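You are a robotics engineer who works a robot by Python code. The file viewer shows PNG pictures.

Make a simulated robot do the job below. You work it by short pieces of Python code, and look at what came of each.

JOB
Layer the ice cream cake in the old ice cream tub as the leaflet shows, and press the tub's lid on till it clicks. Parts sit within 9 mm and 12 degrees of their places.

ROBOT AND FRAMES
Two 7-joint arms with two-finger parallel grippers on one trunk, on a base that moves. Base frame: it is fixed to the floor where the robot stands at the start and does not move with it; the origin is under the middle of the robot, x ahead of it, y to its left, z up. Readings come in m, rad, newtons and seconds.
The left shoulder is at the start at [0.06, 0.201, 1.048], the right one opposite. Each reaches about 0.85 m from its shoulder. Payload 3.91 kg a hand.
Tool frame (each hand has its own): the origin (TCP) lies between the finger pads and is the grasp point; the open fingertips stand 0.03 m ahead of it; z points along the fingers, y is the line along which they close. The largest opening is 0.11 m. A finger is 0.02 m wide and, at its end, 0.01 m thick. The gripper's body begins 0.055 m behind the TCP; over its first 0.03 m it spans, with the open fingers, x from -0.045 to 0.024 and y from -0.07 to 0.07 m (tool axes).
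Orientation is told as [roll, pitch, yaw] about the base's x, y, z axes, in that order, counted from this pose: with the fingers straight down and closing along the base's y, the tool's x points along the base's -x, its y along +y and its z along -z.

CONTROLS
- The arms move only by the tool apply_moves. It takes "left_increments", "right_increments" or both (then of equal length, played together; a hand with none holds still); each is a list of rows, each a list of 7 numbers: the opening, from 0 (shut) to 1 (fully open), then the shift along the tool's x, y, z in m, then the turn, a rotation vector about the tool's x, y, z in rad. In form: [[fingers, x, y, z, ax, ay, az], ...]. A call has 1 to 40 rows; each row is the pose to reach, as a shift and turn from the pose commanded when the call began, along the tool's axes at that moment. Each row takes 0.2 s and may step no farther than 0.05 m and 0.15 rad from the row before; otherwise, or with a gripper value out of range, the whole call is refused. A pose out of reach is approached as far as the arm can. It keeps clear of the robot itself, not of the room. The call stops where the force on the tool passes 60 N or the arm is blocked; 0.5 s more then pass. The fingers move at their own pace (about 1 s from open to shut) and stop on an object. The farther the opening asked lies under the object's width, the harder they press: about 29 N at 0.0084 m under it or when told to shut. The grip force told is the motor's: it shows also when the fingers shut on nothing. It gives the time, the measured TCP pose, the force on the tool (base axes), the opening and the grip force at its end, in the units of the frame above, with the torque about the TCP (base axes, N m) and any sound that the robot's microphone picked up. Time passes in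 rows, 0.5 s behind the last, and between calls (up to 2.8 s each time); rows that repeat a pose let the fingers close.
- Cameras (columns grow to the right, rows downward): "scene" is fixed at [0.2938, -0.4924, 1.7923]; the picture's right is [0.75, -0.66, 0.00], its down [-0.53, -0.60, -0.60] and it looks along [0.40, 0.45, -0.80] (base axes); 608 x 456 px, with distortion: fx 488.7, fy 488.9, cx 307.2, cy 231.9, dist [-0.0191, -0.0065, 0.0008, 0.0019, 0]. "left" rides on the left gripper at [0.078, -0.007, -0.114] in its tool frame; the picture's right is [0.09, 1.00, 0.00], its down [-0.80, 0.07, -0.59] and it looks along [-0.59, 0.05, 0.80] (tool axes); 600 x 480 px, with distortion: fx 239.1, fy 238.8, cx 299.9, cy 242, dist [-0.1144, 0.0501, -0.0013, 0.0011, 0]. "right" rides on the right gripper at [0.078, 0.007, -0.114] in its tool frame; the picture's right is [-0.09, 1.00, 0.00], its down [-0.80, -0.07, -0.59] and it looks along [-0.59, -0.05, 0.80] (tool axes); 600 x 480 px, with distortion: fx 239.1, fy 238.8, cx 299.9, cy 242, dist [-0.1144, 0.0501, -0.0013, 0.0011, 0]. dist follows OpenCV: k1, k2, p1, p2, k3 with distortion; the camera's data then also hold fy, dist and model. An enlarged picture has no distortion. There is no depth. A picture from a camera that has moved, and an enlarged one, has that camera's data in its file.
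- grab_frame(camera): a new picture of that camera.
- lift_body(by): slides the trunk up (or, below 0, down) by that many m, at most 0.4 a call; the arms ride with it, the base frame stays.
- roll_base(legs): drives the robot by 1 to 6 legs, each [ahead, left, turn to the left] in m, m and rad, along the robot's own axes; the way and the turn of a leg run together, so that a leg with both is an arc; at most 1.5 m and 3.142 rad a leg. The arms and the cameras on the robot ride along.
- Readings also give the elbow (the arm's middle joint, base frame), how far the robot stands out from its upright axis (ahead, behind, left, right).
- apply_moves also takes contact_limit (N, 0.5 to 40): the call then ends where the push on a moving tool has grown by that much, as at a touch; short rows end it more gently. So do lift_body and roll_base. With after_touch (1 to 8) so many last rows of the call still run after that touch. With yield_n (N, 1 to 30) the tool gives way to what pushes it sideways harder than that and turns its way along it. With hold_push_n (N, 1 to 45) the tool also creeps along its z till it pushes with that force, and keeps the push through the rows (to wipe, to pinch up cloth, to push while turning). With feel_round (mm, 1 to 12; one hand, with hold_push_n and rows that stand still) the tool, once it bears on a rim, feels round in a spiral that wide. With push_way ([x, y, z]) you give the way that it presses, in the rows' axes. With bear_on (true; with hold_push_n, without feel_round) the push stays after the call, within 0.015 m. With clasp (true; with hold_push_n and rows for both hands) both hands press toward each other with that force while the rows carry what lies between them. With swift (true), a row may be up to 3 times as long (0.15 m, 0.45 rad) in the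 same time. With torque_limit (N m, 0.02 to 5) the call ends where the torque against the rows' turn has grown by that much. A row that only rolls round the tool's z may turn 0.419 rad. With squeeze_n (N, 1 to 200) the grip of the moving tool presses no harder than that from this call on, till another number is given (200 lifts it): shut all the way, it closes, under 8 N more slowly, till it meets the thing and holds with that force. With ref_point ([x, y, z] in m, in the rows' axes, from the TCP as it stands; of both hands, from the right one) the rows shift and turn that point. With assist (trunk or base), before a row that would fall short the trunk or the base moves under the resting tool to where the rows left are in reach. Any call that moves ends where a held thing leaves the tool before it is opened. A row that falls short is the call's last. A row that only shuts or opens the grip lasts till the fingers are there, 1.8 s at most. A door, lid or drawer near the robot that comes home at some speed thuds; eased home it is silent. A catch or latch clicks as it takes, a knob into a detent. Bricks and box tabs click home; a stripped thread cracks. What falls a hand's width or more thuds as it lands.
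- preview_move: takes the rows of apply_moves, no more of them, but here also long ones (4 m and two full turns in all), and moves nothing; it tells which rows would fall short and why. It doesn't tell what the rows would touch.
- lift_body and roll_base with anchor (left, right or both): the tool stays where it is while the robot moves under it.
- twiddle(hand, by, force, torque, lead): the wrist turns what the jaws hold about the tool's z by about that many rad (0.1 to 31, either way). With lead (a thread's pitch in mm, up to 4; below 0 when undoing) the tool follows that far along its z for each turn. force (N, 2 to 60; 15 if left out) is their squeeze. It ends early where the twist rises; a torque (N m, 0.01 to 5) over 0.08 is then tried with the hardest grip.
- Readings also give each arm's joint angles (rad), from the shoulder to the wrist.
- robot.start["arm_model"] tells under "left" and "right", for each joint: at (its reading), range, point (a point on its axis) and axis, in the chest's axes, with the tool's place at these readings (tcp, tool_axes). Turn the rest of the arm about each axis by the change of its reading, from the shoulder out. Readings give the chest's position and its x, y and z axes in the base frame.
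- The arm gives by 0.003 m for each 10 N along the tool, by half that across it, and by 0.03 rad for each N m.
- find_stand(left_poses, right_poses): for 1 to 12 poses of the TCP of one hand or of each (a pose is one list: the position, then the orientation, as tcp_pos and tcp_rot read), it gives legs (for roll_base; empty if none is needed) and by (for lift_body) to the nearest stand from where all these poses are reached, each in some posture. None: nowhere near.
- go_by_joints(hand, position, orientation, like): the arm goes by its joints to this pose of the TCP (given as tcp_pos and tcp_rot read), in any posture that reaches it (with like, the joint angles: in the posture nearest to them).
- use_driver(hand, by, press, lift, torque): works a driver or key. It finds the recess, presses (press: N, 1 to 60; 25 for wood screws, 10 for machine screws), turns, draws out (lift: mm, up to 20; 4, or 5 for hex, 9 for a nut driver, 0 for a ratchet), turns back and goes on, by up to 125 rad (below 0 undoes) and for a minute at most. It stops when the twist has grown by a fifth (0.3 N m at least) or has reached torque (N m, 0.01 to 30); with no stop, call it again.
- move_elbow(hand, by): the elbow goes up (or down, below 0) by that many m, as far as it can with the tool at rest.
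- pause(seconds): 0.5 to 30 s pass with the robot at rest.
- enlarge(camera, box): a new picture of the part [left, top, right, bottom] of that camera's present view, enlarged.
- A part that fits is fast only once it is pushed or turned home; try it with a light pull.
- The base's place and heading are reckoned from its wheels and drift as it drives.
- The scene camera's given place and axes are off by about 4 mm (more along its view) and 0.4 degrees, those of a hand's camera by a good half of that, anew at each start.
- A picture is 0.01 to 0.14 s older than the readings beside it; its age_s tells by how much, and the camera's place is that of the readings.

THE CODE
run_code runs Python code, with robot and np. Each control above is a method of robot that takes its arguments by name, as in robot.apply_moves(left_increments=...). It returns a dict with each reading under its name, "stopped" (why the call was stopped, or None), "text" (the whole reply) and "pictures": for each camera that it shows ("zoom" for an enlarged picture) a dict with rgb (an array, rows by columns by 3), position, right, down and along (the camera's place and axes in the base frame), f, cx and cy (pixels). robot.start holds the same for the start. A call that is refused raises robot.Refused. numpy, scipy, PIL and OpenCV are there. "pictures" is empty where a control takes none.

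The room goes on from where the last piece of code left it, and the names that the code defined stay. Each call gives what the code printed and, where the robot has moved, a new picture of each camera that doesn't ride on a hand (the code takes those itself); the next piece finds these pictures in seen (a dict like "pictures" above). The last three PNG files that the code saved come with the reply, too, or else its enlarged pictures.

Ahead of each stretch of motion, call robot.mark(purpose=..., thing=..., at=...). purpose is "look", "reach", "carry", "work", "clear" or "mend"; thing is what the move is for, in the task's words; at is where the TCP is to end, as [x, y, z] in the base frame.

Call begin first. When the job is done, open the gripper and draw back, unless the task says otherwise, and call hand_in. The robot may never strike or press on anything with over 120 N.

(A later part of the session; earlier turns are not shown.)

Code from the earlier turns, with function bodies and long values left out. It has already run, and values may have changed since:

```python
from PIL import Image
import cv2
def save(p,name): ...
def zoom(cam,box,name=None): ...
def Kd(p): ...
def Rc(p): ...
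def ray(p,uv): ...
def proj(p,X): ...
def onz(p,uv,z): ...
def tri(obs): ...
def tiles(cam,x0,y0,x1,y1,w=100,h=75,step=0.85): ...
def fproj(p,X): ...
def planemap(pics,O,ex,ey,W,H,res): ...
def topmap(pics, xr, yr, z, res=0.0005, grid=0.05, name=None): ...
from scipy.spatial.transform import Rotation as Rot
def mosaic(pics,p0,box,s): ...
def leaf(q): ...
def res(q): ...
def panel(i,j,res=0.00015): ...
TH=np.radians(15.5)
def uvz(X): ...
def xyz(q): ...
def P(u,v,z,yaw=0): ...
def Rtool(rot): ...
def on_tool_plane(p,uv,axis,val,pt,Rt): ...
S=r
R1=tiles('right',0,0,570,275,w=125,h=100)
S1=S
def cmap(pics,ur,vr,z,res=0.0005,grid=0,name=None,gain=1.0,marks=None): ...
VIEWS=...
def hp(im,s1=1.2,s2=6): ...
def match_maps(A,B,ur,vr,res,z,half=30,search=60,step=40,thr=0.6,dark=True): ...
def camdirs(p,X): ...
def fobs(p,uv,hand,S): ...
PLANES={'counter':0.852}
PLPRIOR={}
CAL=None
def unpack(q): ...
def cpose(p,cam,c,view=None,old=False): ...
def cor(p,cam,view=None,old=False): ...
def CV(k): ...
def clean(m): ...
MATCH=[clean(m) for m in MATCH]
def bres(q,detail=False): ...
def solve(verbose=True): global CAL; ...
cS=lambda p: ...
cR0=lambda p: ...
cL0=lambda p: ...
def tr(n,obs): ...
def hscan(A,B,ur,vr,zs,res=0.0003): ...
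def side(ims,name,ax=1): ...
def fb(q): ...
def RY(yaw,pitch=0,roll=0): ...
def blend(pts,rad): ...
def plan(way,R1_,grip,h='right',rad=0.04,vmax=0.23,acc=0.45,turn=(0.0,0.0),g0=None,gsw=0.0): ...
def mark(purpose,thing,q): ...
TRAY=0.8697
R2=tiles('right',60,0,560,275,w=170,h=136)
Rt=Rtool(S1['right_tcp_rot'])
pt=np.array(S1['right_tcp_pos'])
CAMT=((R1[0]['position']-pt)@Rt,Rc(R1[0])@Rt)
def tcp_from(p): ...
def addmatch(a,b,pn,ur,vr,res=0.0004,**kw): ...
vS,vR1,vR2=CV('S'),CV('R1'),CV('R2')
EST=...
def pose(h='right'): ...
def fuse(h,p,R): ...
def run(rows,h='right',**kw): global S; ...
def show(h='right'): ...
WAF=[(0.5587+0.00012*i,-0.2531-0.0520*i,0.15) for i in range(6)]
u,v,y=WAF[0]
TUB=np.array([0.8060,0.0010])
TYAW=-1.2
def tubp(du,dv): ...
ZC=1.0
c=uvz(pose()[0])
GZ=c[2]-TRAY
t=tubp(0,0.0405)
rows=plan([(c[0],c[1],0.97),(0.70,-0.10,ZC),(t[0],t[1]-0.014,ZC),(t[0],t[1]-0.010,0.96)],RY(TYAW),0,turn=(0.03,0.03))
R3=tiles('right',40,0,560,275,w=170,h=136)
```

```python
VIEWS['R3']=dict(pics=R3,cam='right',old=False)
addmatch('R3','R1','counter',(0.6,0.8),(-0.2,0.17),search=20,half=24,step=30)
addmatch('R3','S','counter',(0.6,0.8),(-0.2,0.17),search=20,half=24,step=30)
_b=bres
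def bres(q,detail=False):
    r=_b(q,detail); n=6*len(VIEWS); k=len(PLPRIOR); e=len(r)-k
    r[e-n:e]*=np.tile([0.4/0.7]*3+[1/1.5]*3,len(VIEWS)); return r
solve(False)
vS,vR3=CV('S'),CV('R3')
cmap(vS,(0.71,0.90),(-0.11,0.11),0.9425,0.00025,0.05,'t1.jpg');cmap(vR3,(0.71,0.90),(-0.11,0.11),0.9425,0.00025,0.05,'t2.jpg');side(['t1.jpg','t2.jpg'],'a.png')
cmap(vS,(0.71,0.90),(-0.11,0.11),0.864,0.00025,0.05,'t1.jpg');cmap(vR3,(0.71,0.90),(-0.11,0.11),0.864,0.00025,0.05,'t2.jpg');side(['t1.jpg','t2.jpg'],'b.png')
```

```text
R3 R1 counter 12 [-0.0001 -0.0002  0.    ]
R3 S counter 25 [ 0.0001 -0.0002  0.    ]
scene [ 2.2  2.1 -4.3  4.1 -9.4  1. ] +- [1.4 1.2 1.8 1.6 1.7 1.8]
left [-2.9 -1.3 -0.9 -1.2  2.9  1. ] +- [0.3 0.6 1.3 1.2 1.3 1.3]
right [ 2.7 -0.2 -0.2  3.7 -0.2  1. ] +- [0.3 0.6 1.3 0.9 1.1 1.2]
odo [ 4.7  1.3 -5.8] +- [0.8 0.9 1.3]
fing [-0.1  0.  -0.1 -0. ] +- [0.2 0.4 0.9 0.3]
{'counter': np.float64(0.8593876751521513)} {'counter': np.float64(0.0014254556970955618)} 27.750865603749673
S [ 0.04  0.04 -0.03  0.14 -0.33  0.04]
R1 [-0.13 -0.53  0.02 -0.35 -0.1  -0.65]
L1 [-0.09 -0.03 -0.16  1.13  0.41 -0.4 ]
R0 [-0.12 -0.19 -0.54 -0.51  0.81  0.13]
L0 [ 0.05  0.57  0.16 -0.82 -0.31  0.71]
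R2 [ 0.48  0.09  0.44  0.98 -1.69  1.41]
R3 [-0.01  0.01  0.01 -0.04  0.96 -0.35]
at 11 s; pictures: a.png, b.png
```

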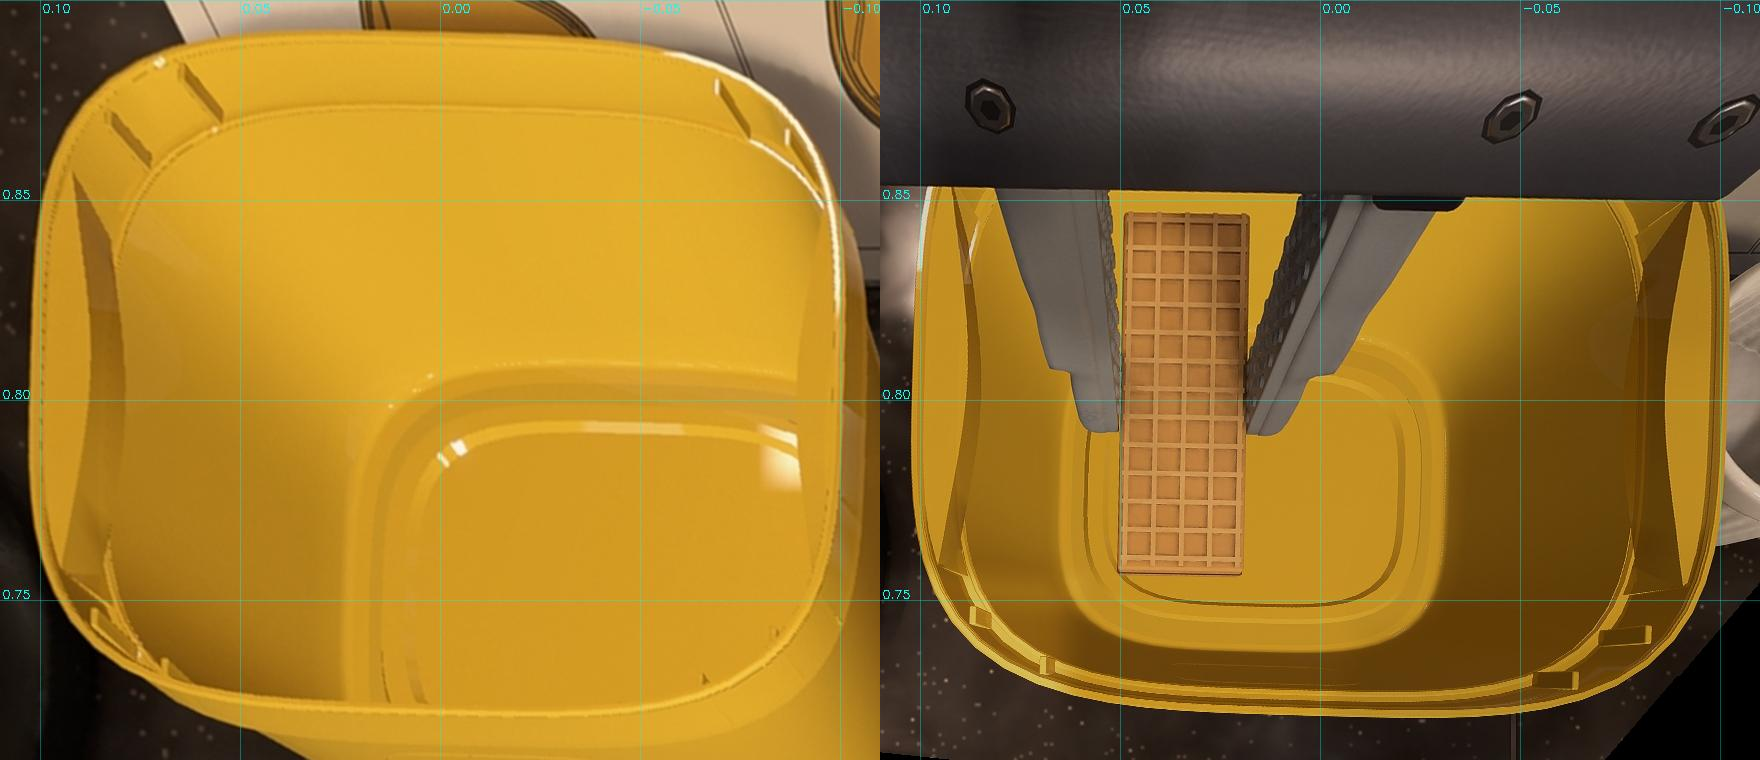

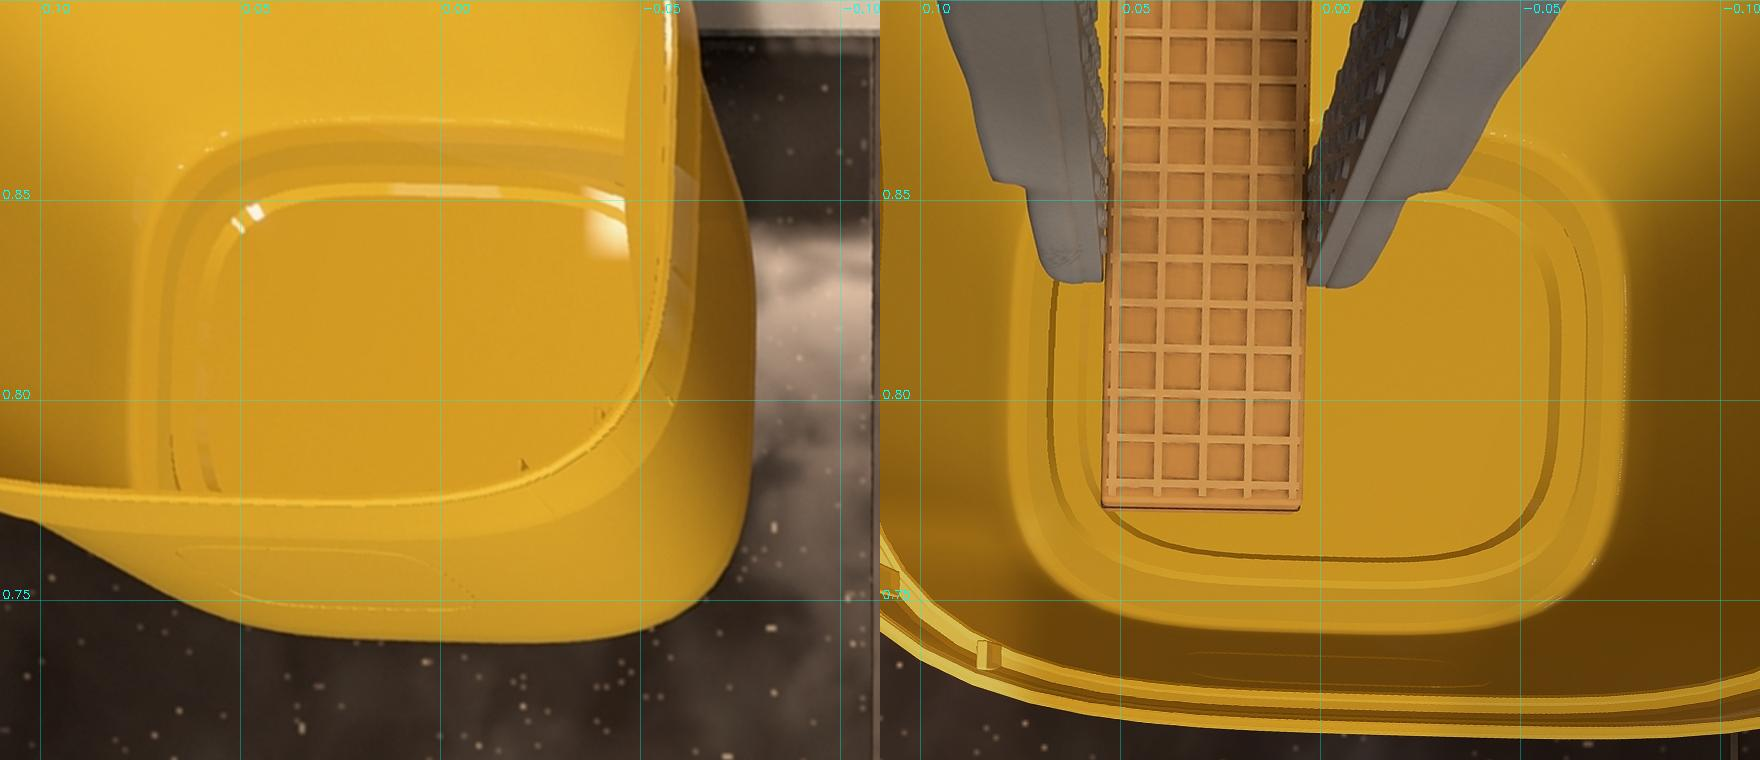

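```python
TUB=np.array([0.8064,0.0004]);TYAW=-1.4
def rowsto(pts,R1_,grip,h='right'):
    p0,R0=pose(h); rv=Rot.from_matrix(R0.T@R1_).as_rotvec() if R1_ is not None else np.zeros(3)
    return [[float(grip)]+[float(a) for a in (xyz(p)-p0)@R0]+[float(a) for a in rv] for p in pts]
t=tubp(0.0004,0.0405); c=uvz(pose()[0])
pts=[c+(np.r_[t,0.905]-c)*k/6 for k in range(1,7)]+[np.r_[t,z] for z in np.arange(0.9035,0.892,-0.0012)]
run(rowsto(pts,RY(TYAW),0),contact_limit=3)
save(robot.grab_frame(camera='right')['pictures']['right'],'a.png')
```

```text
estimate reset [0.0009 0.0002 0.0054]
t 15.7 right [0.8087 0.0411 0.8981] [ 0.17  0.06 -1.52] F [ 0.2 -0.1 -0.2] w 0.0335 g 8.1 stop stopped in row 14 (right hand): the force on the tool changed by as much as was asked; the commanded pose now lies on the row's line, as far along as the tool got ["stopped in row 14 (right hand): the force on the tool changed by as much as was asked; the commanded pose now lies on the row's line, as far along as the tool got"]
   innov mm [0.9 0.2 5.4]
at 16 s; pictures: scene, a.png
```

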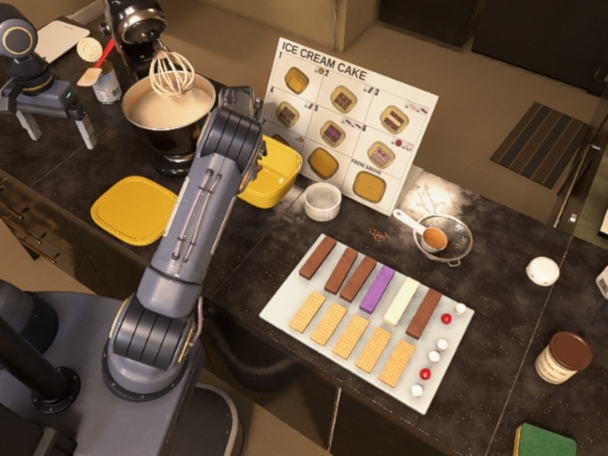

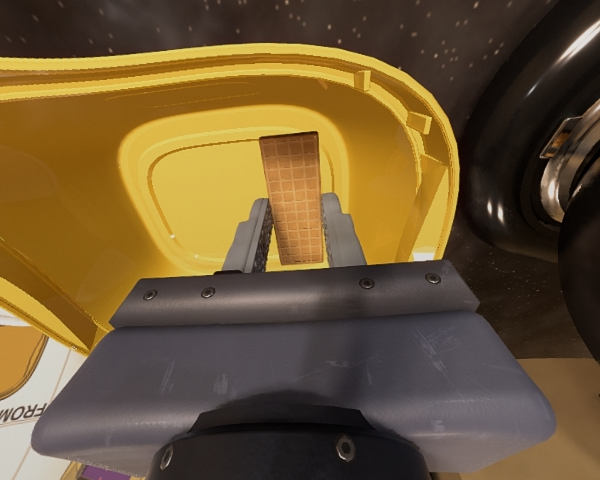

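```python
def show(h='right'):
    rot=np.degrees(S[h+'_tcp_rot'])-[0,0,np.degrees(TH)]
    extra=[l[:200] for l in S['text'].split('\n') if not any(l.startswith(k) for k in ('t:','left_','right_','trunk','robot x','stands','chest','right joints allow','left joints allow'))]
    print('t',S['t'],h,uvz(S[h+'_tcp_pos']),np.round(rot,2),'F',np.round(uvz(S[h+'_force']),1),'w',S[h+'_width'],'g',S[h+'_grasp_force'],extra)
def release(thing,w):
    mark('clear',thing,uvz(pose()[0])); run([[w/0.11,0,0,0,0,0,0]])
def reach(thing,u,v,yaw,z,w,w0=None):
    c=uvz(pose()[0]); mark('reach',thing,(u,v,z))
    rows=plan([(c[0],c[1],0.995),(0.73,-0.13,0.995),(u,v,0.972),(u,v,z)],RY(yaw),w/0.11,rad=[0.03,0.06,0.04],turn=(0.995-c[2]+0.02,0.06),g0=None if w0 is None else w0/0.11,gsw=0.08)
    run(rows); assert S['stopped'] is None and abs(S['right_force'][2])<3
def close(sq=10): run([[0,0,0,0,0,0,0]],squeeze_n=sq)
def hview(name,box=[200,110,400,270]): p=zoom('right',box,name); return cor(p,'right')
release('wafer',0.042); hview('a.png')
u,v,y=WAF[1]; reach('wafer',u,v,y,TRAY+0.033,0.042); hview('b.png')
def tubpics():
    return [cS(zoom('scene',[206,128,308,210]))],[cor(zoom('left',[60,180,185,280]),'left','L1')]
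ts,tl=tubpics()
def rect(du,dv,lu,lv): return [tubp(du+a*lu/2,dv+b*lv/2) for a,b in ((1,1),(1,-1),(-1,-1),(-1,1))]
WM=[rect(0,d,0.0945,0.0335) for d in (0.0405,0,-0.0405)]
cmap(ts,(0.72,0.90),(-0.10,0.10),0.8745,0.0003,0,'c.png',marks=WM)
```

```text
t 16.4 right [0.8088 0.0422 0.8985] [ 0.17  0.06 -1.52] F [0.3 1.3 0. ] w 0.0423 g 0.0 []
   innov mm [0.1 1.1 0.4]
t 20.1 right [ 0.5585 -0.3055  0.9029] [-0.17 -0.34  0.08] F [0.4 0.5 0.3] w 0.0423 g 0.1 []
   innov mm [-0.3 -0.4  0.2]
at 20 s; pictures: scene, a.png, b.png, c.png
```

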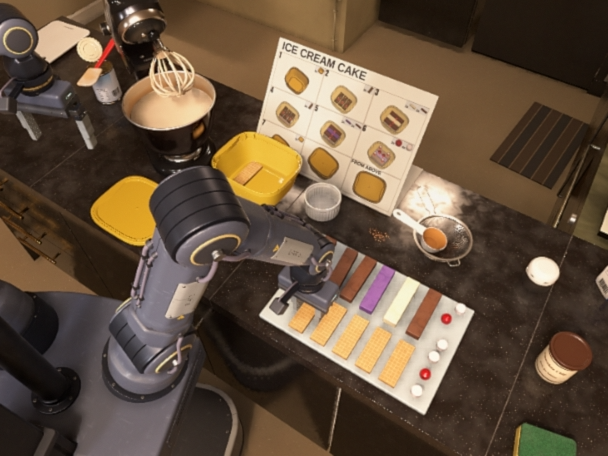

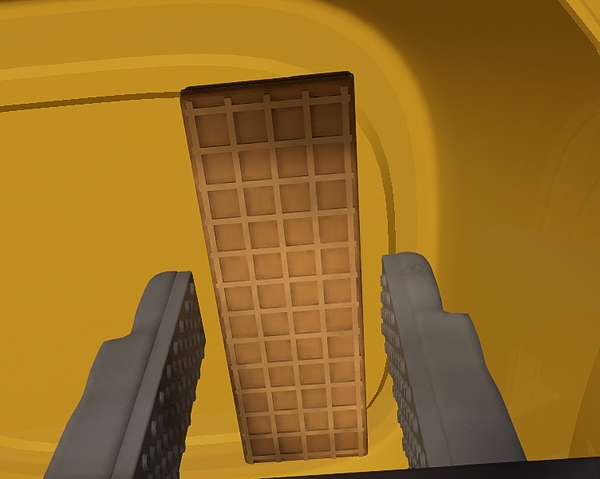

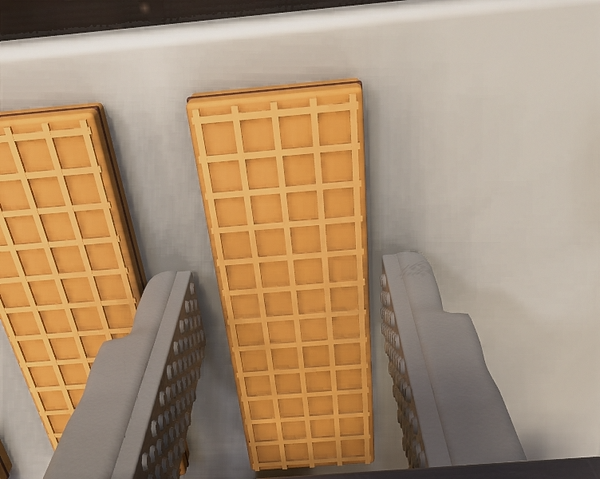

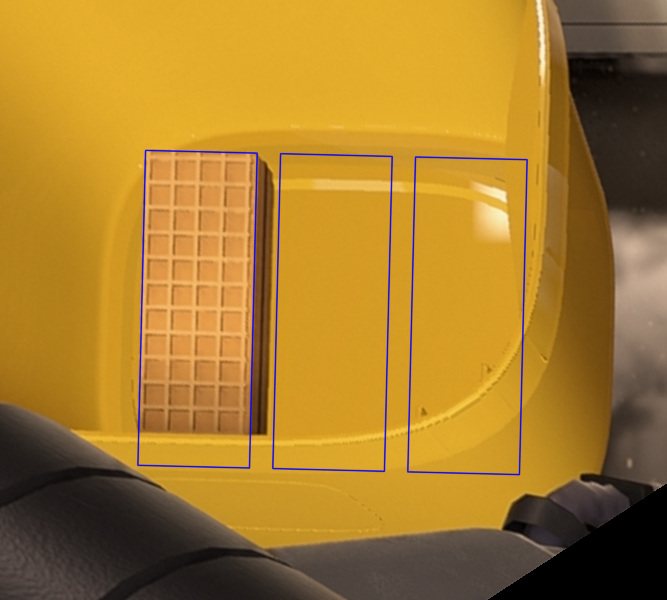

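```python
FLOOR=0.8645
def carry(thing,du,dv,yaw,z,lean=0.0):
    c=uvz(pose()[0]); t=tubp(du,dv); mark('carry',thing,(t[0],t[1],z))
    way=[(c[0],c[1],0.972),(0.73,-0.13,ZC),(t[0],t[1]-lean,ZC)]
    rad=[0.04,0.06,0.03]
    if lean: way.append((t[0],t[1],z+0.02)); rad.append(0.01)
    way.append((t[0],t[1],z))
    rows=plan(way,RY(TYAW+yaw),0,rad=rad,turn=(0.04,ZC-z+0.005))
    pv=robot.preview_move(right_increments=rows)['text']; assert 'every row is in reach' in pv,pv
    run(rows); assert S['stopped'] is None
close(); GZ=uvz(pose()[0])[2]-TRAY; assert 0.031<S['right_width']<0.035
carry('wafer',0,-0.0405,0,FLOOR+GZ+0.0005); assert abs(S['right_force'][2])<8
release('wafer',0.042); hview('a.png')
u,v,y=WAF[2]; reach('wafer',u,v,y,TRAY+0.035,0.042); hview('b.png')
ts,tl=tubpics(); cmap(tl,(0.72,0.90),(-0.10,0.10),0.8745,0.0003,0,'t1.jpg',marks=WM);cmap(ts,(0.72,0.90),(-0.10,0.10),0.8745,0.0003,0,'t2.jpg',marks=WM);side(['t1.jpg','t2.jpg'],'c.png')
```

```text
t 21.8 right [ 0.5583 -0.3049  0.902 ] [0.   0.06 0.08] F [ 0.   0.4 -0.3] w 0.0333 g 8.6 []
   innov mm [-0.4  0.3 -0.8]
t 25.3 right [ 0.805  -0.0393  0.898 ] [-0.17 -0.11 -1.  ] F [ 0.  -0.7 -0.2] w 0.0333 g 8.0 []
   innov mm [-0.4  0.7  0.1]
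t 25.9 right [ 0.8047 -0.0396  0.8981] [-0.06  0.06 -1.52] F [0.4 0.2 0.9] w 0.0425 g 0.1 []
   innov mm [-0.6  0.3  0.2]
estimate reset [-0.0005 -0.0023  0.0049]
t 29.4 right [ 0.5585 -0.3594  0.9096] [ 0.29 -0.11  0.08] F [-0.9 -1.2 17.7] w 0.0422 g 0.1 []
   innov mm [-0.5 -2.3  4.9]
Traceback (most recent call last):
  File "code32", line 15, in <module>
    u,v,y=WAF[2]; reach('wafer',u,v,y,TRAY+0.035,0.042); hview('b.png')
                  ~~~~~^^^^^^^^^^^^^^^^^^^^^^^^^^^^^^^^
  File "code31", line 11, in reach
    run(rows); assert S['stopped'] is None and abs(S['right_force'][2])<3
                      ^^^^^^^^^^^^^^^^^^^^^^^^^^^^^^^^^^^^^^^^^^^^^^^^^^^
AssertionError
at 29 s; pictures: scene, a.png
```

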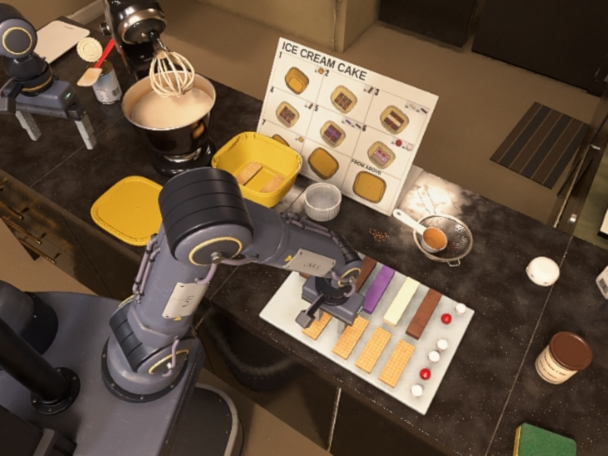

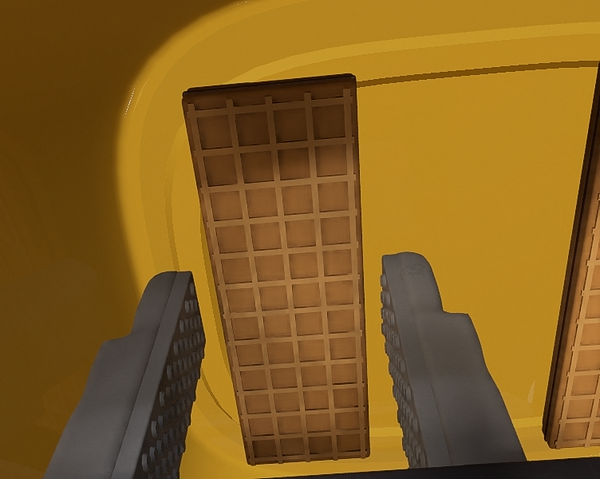

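```python
p=hview('a.png'); print(uvz(tcp_from(p)[0])); hview('b.png',[230,165,360,245])
cmap([p],(0.50,0.62),(-0.44,-0.30),0.8798,0.0002,0.01,'c.png')
```

```text
[ 0.5575 -0.3578  0.9097]
at 29 s; pictures: a.png, b.png, c.png
```

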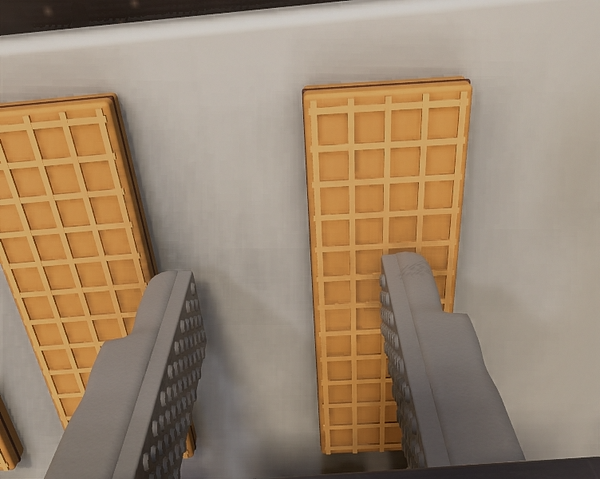

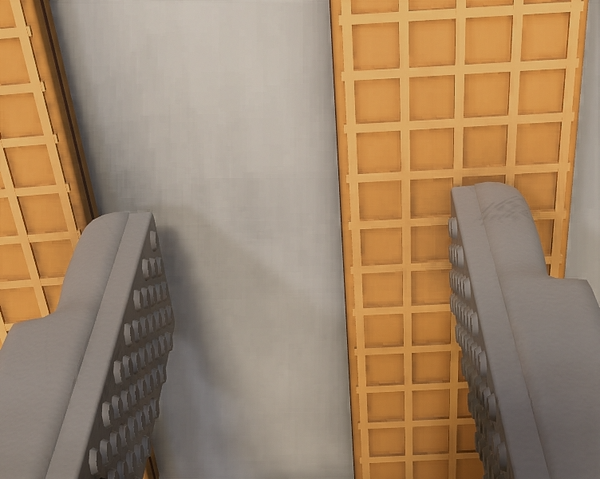

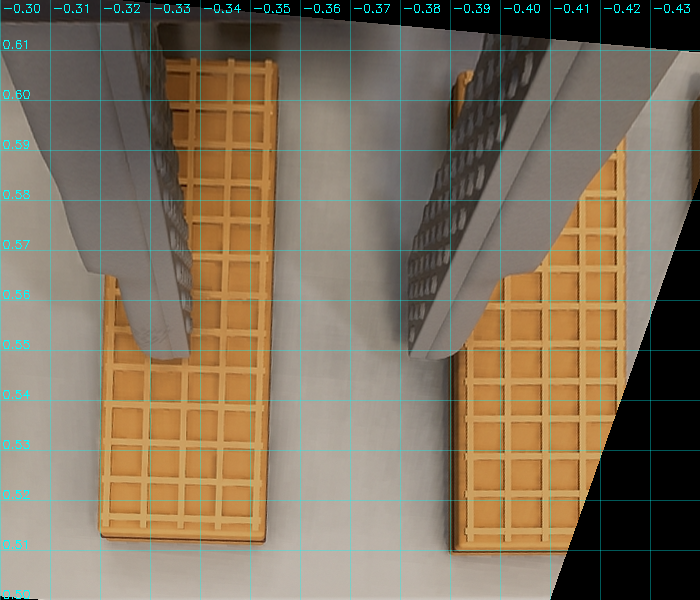

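```python
EST['right']=[xyz([0.559,-0.3578,0.9047]),RY(0.12),2]
u,v,y=0.5603,-0.3377,-1.5
mark('mend','wafer',(u,v,TRAY+0.035))
run(plan([(0.559,-0.3578,0.922),(u,v,0.922),(u,v,TRAY+0.035)],RY(y),0.045/0.11,rad=0.006,vmax=0.05,turn=(0.012,0.012),g0=0.042/0.11,gsw=0.012))
hview('a.png')
def traypics(): return [cS(p) for p in tiles('scene',255,228,480,420,w=133,h=100)]
cmap(traypics(),(0.49,0.77),(-0.61,-0.21),0.8853,0.0004,0.05,'b.png')
ts,tl=tubpics(); cmap(tl,(0.72,0.90),(-0.10,0.10),0.8745,0.0003,0,'t1.jpg',marks=WM);cmap(ts,(0.72,0.90),(-0.10,0.10),0.8745,0.0003,0,'t2.jpg',marks=WM);side(['t1.jpg','t2.jpg'],'c.png')
```

```text
estimate reset [ 0.0005 -0.0006  0.0042]
t 30.8 right [ 0.5608 -0.3383  0.9089] [ 0.23 -0.11 -1.12] F [ 1.2 -1.2 14.4] w 0.0447 g 0.1 []
   innov mm [ 0.5 -0.6  4.2]
at 31 s; pictures: scene, a.png, b.png, c.png
```

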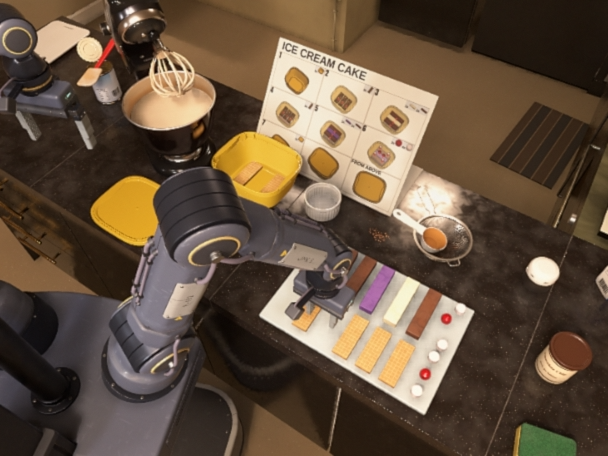

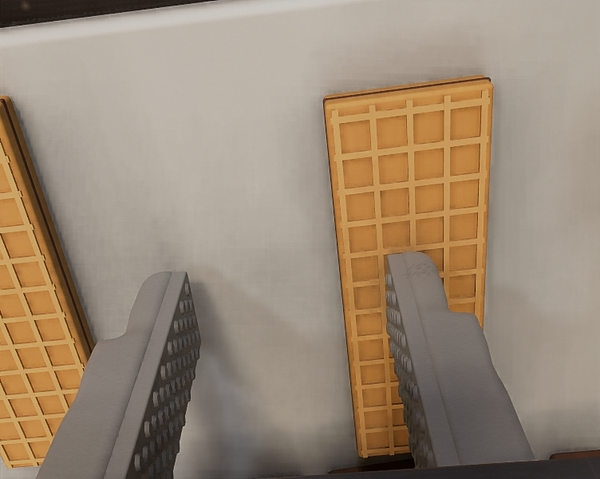

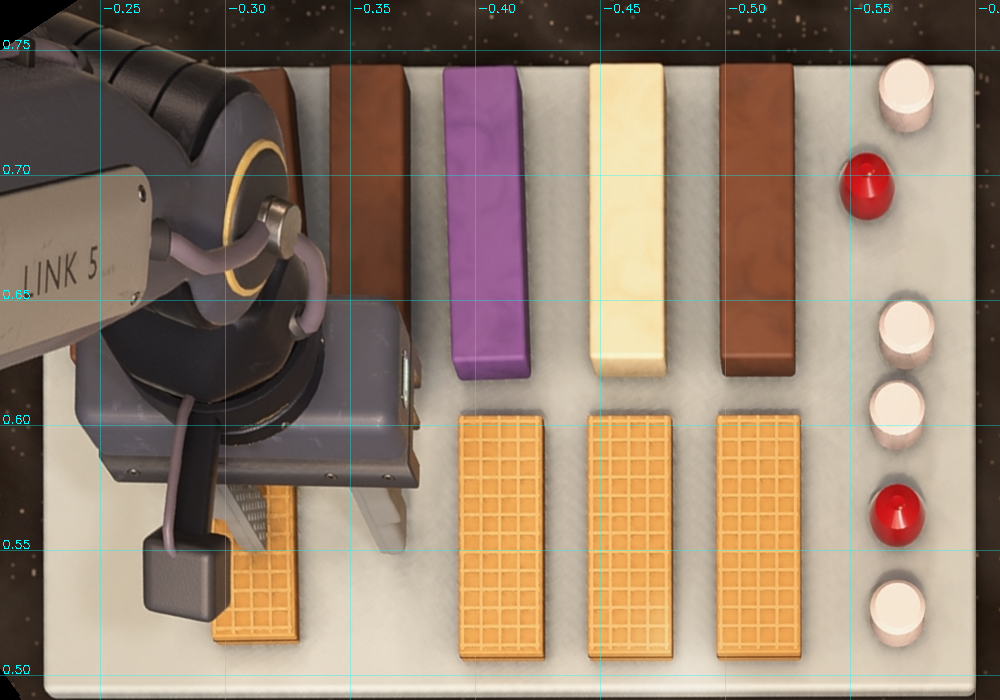

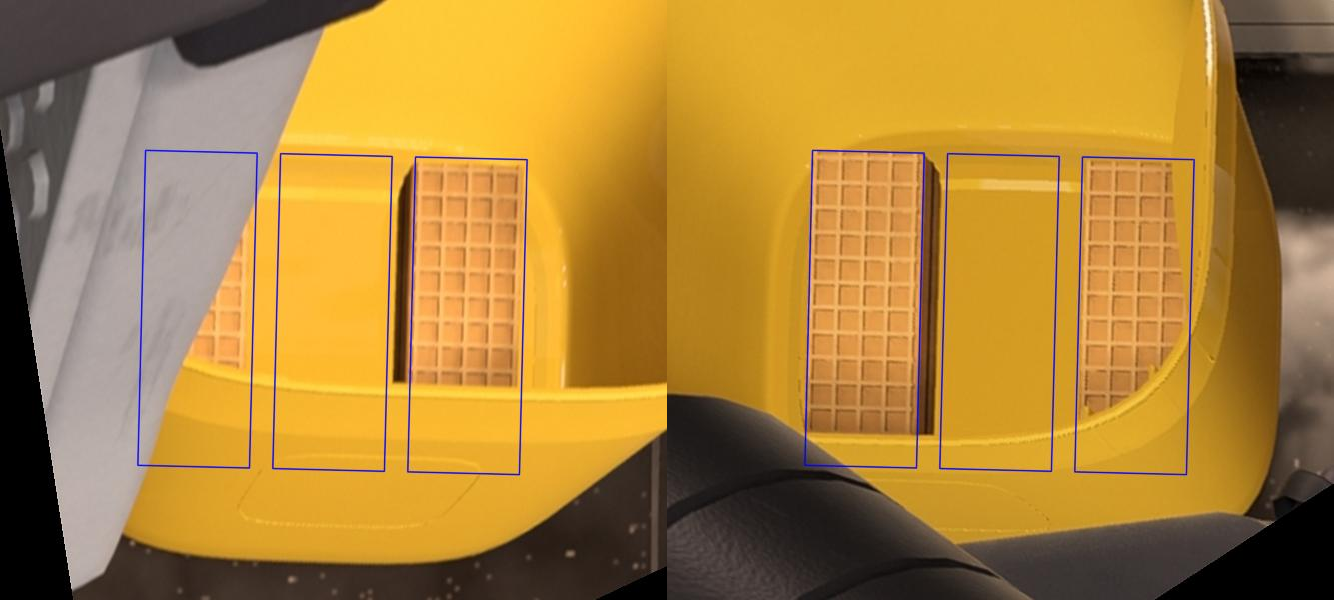

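```python
CAMT=(np.array([0.078,0.007,-0.114]),CAMT[1])
p=hview(None,[200,90,440,282]); cmap([p],(0.49,0.63),(-0.40,-0.26),0.8798,0.00025,0.01,'t1.jpg')
EST['right']=[xyz([0.5605,-0.338,0.9047]),RY(-1.4),2]
mark('mend','wafer',(0.562,-0.312,TRAY+0.035))
rows=plan([(0.5605,-0.338,0.94),(0.562,-0.312,0.94)],RY(0),0.08/0.11,rad=0.012,vmax=0.06,turn=(0.025,0.0),g0=0.045/0.11,gsw=0.025)
print(np.array(rows)); run(rows)
p=hview('a.png',[200,70,440,262]); print(uvz(tcp_from(p)[0])); cmap([p],(0.49,0.63),(-0.40,-0.26),0.8798,0.00025,0.01,'t2.jpg');side(['t1.jpg','t2.jpg'],'b.png')
```

```text
[[ 0.4091  0.      0.     -0.0075  0.      0.     -0.    ]
 [ 0.4091  0.      0.     -0.0189  0.      0.     -0.    ]
 [ 0.7273 -0.      0.0014 -0.0302  0.      0.     -0.003 ]
 [ 0.7273 -0.0004  0.0111 -0.0353  0.      0.     -0.0131]
 [ 0.7273 -0.0007  0.0219 -0.0353  0.      0.     -0.0223]
 [ 0.7273 -0.0009  0.026  -0.0353  0.      0.     -0.0244]]
t 32.6 right [ 0.5604 -0.3119  0.9411] [-0.17 -0.17  0.08] F [-0.1  0.5  0.1] w 0.08 g 0.0 []
   innov mm [-1.6  0.1  1.1]
[ 0.5616 -0.3102  0.9414]
at 33 s; pictures: scene, a.png, b.png
```

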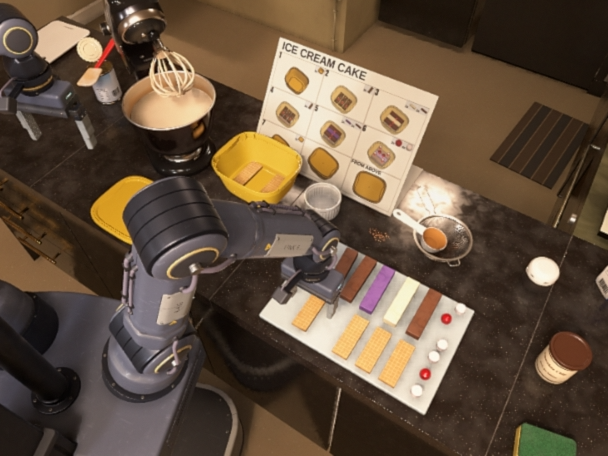

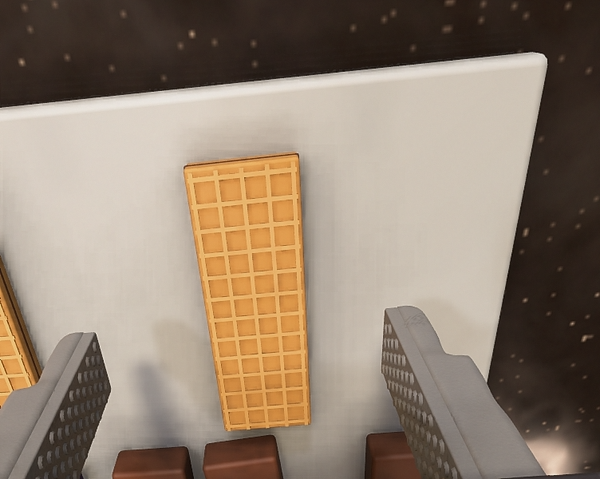

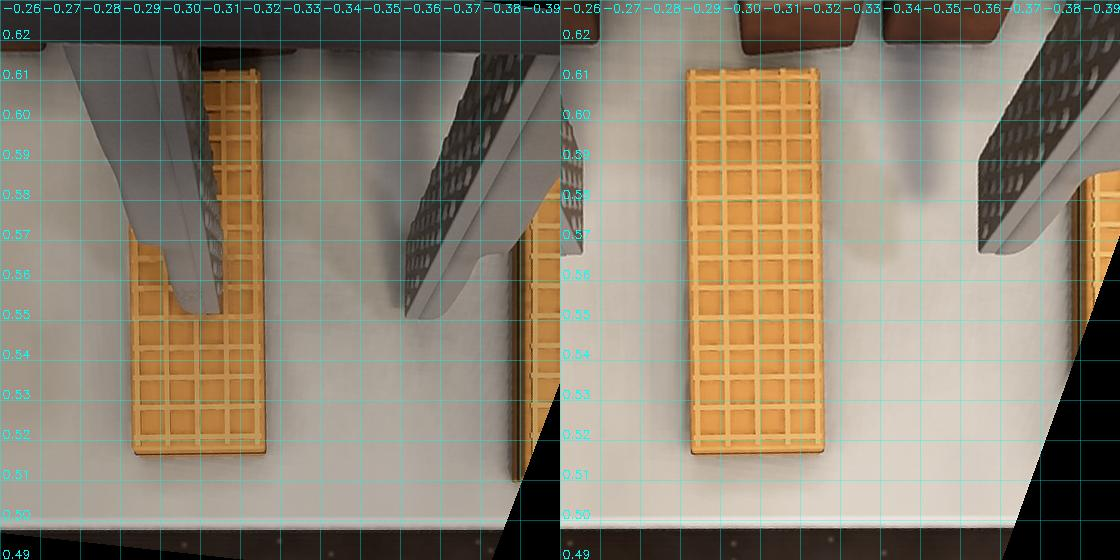

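```python
u,v,y=0.565,-0.3098,0.6
mark('reach','wafer',(u,v,0.9045))
run(plan([(u,v,0.9045)],RY(y),0.08/0.11,vmax=0.025),contact_limit=4)
p=hview('a.png')
def toolmap(p,ztool,name,xr=(-0.07,0.07),yr=(-0.06,0.06),res=0.0002):
    # view in the tool's own plane: up = -x, left = +y
    raw=dict(p); R=Rot.from_rotvec(CAL['right'][3:]).as_matrix()@CAMT[1]
    raw.update(position=CAMT[0]+CAL['right'][:3]@CAMT[1],right=R[0],down=R[1],along=R[2])
    im=planemap([raw],[xr[0],yr[1],ztool],[0,-1,0],[1,0,0],int((yr[1]-yr[0])/res),int((xr[1]-xr[0])/res),res).copy()
    if name:
        o=im.copy()
        for k in range(0,o.shape[0],50): o[k]=o[k]*0.6+np.array([0,255,255])*0.4
        for k in range(0,o.shape[1],50): o[:,k]=o[:,k]*0.6+np.array([0,255,255])*0.4
        cv2.drawMarker(o,(int(yr[1]/res),int(-xr[0]/res)),(0,0,255)); Image.fromarray(o).save(name)
    return im
toolmap(p,0.0247,'b.png');
```

```text
t 34.6 right [ 0.5664 -0.3083  0.9046] [-0.11  0.11  0.6 ] F [-0.8  0.  -0.4] w 0.08 g 0.0 []
   innov mm [1.4 1.5 0.1]
at 35 s; pictures: scene, a.png, b.png
```

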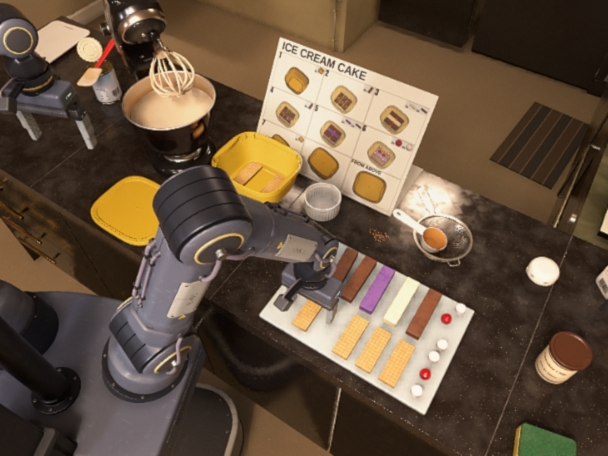

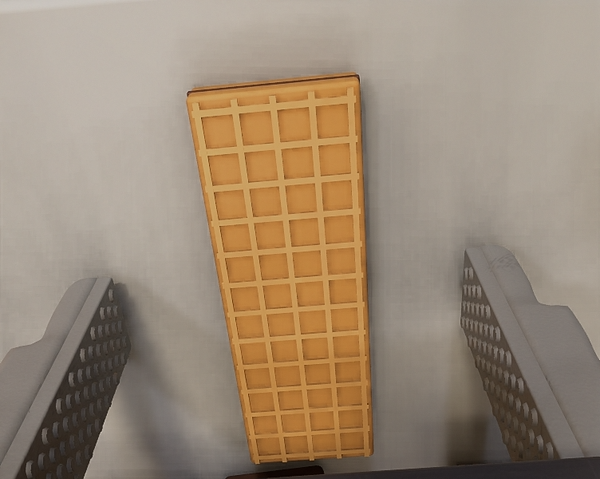

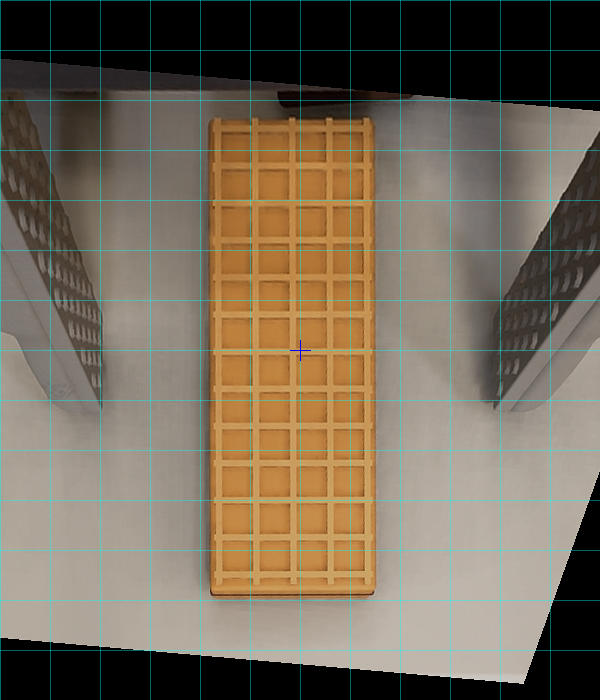

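```python
close(); assert 0.031<S['right_width']<0.035
carry('wafer',0.001,0,0,FLOOR+0.010+0.0308)
p=hview('a.png'); toolmap(p,0.0247,'b.png');
```

```text
t 38.7 right [ 0.5662 -0.3105  0.9062] [0.11 0.06 0.54] F [0.2 0.8 0.5] w 0.0333 g 9.0 []
   innov mm [ 0.9 -1.1  1.7]
t 42.2 right [ 0.807  -0.0003  0.9036] [ 0.11 -0.06 -1.23] F [-0.2 -0.  -0.1] w 0.0333 g 8.4 []
   innov mm [-0.4 -0.6 -1.7]
at 42 s; pictures: scene, a.png, b.png
```

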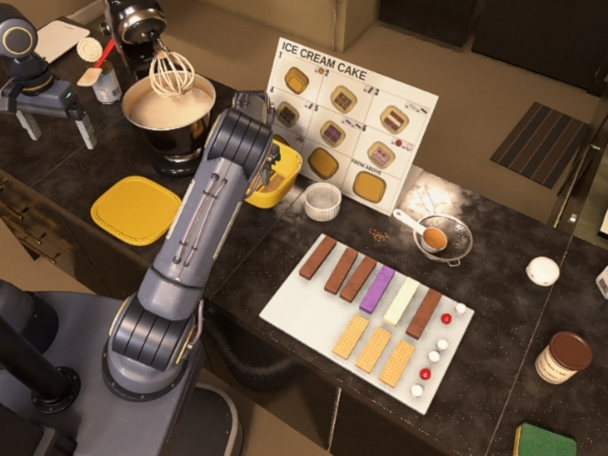

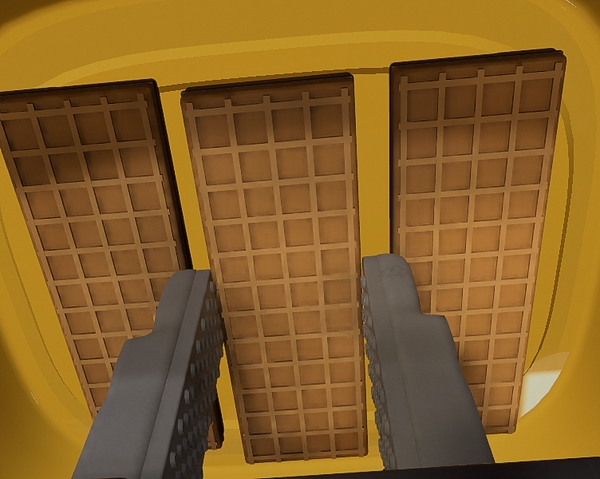

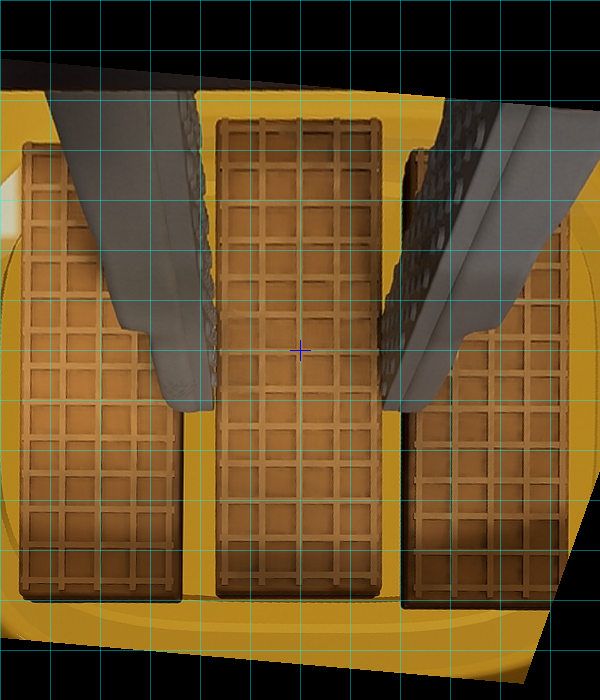

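```python
BAR={'B1':(0.6852,-0.2524,0.15),'B2':(0.6833,-0.3146,4.9),'B3':(0.6853,-0.3565,0.15),'P':(0.6847,-0.4035,1.8),'W':(0.6856,-0.4605,0.15),'B6':(0.6858,-0.5125,0.15)}
def hover(thing,u,v,yaw,z,w,zh=0.94,w0=None):
    c=uvz(pose()[0]); mark('reach',thing,(u,v,z))
    rows=plan([(c[0],c[1],0.995),(0.75,-0.13,0.995),(u,v,0.98),(u,v,zh)],RY(yaw),w/0.11,rad=[0.03,0.06,0.04],turn=(0.995-c[2]-0.01,0.01),g0=None if w0 is None else w0/0.11,gsw=0.08)
    pv=robot.preview_move(right_increments=rows)['text']; assert 'every row is in reach' in pv,pv
    run(rows); assert S['stopped'] is None and abs(S['right_force'][2])<3
def look(ztop,name,**kw):
    p=hview(None,[180,70,430,270]); toolmap(p,pose()[0][2]-ztop,name,**kw); return p
def tubcheck(z,marks,name):
    ts,tl=tubpics(); cmap(tl,(0.72,0.90),(-0.10,0.10),z,0.0003,0,'t1.jpg',marks=marks);cmap(ts,(0.72,0.90),(-0.10,0.10),z,0.0003,0,'t2.jpg',marks=marks);side(['t1.jpg','t2.jpg'],name)
release('wafer',0.040); hview('a.png')
u,v,y=BAR['B1']; hover('brown ice cream bar',u,v,y,0.904,0.046,w0=0.040)
look(0.8853,'b.png'); tubcheck(0.8745,WM,'c.png')
```

```text
t 43.0 right [0.8066 0.0002 0.9038] [ 0.11 -0.06 -1.23] F [-0.6 -0.3  0.4] w 0.0407 g 0.2 []
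   innov mm [-0.7 -0.1 -1.1]
t 46.0 right [ 0.6849 -0.2523  0.941 ] [ 0.11  0.06 -0.26] F [-0.3 -0.  -0.4] w 0.0465 g 0.1 []
   innov mm [-0.3  0.1  1. ]
at 46 s; pictures: scene, a.png, b.png, c.png
```

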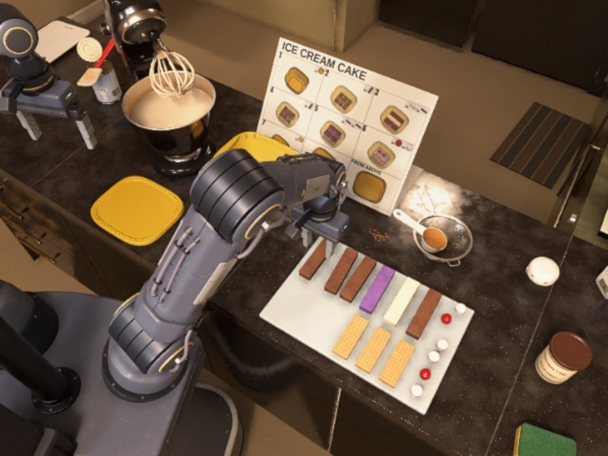

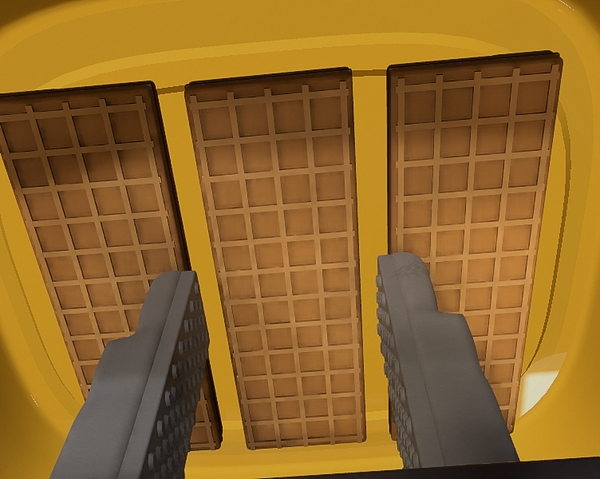

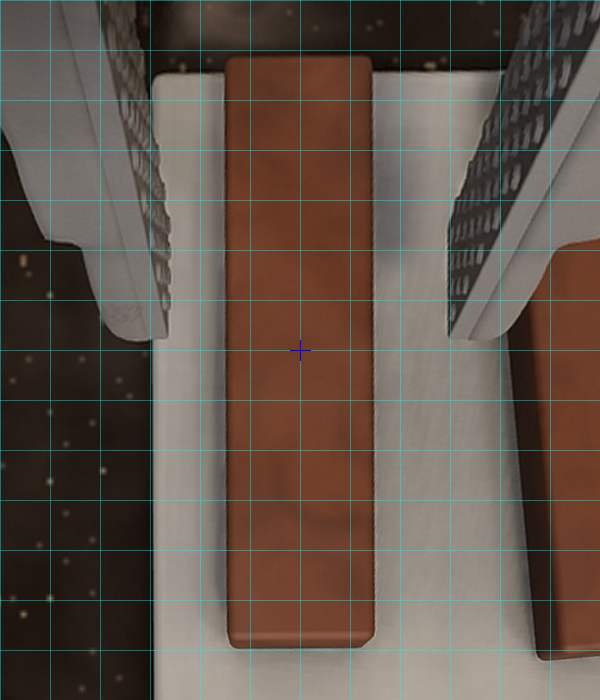

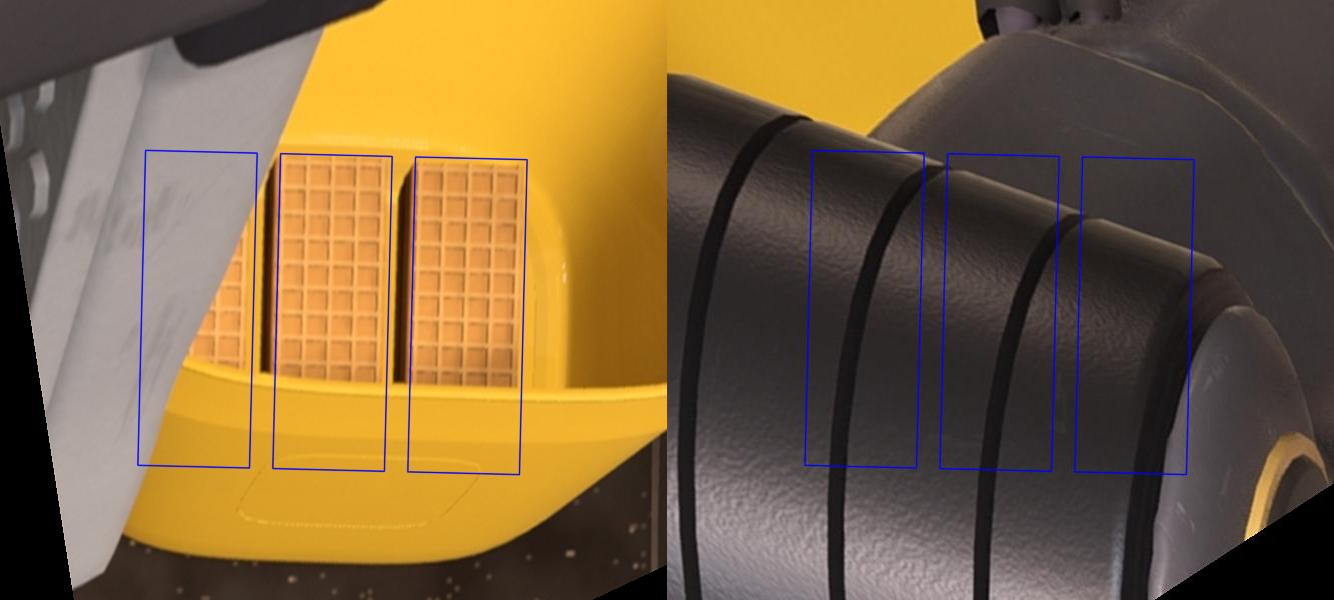

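```python
def down(z,w,du=0,dv=0,yaw=None):
    c=uvz(pose()[0]); q=(c[0]+du,c[1]+dv,z)
    way=[q] if abs(du)+abs(dv)<1e-9 else [(q[0],q[1],c[2]-0.012),q]
    run(plan(way,None if yaw is None else RY(yaw),w/0.11,vmax=0.025,rad=0.004,turn=(0,max(0,c[2]-z-0.012))),contact_limit=4); assert S['stopped'] is None
down(TRAY+0.034,0.046,du=0.0005)
look(0.8853,'a.png')
close(); GZ=uvz(pose()[0])[2]-TRAY; assert 0.027<S['right_width']<0.032
carry('brown ice cream bar',0.0347,0,90,FLOOR+0.010+GZ+0.0005)
look(0.890,'b.png'); save(robot.grab_frame(camera='right')['pictures']['right'],'c.png')
```

```text
t 48.0 right [ 0.6832 -0.2536  0.9037] [ 0.11  0.06 -0.26] F [0.6 0.4 0.1] w 0.0465 g 0.0 []
   innov mm [-2.4 -1.2 -0. ]
t 49.8 right [ 0.684  -0.2527  0.9039] [ 0.29 -0.06  0.2 ] F [0.8 0.8 0. ] w 0.0298 g 8.3 []
   innov mm [-1.  -0.   0.2]
t 54.8 right [ 0.8407 -0.0001  0.9083] [-0.11  0.23 88.49] F [-0.3 -1.3 -1.1] w 0.0294 g 8.6 []
   innov mm [-0.4  0.4 -0.8]
at 55 s; pictures: scene, a.png, b.png, c.png
```

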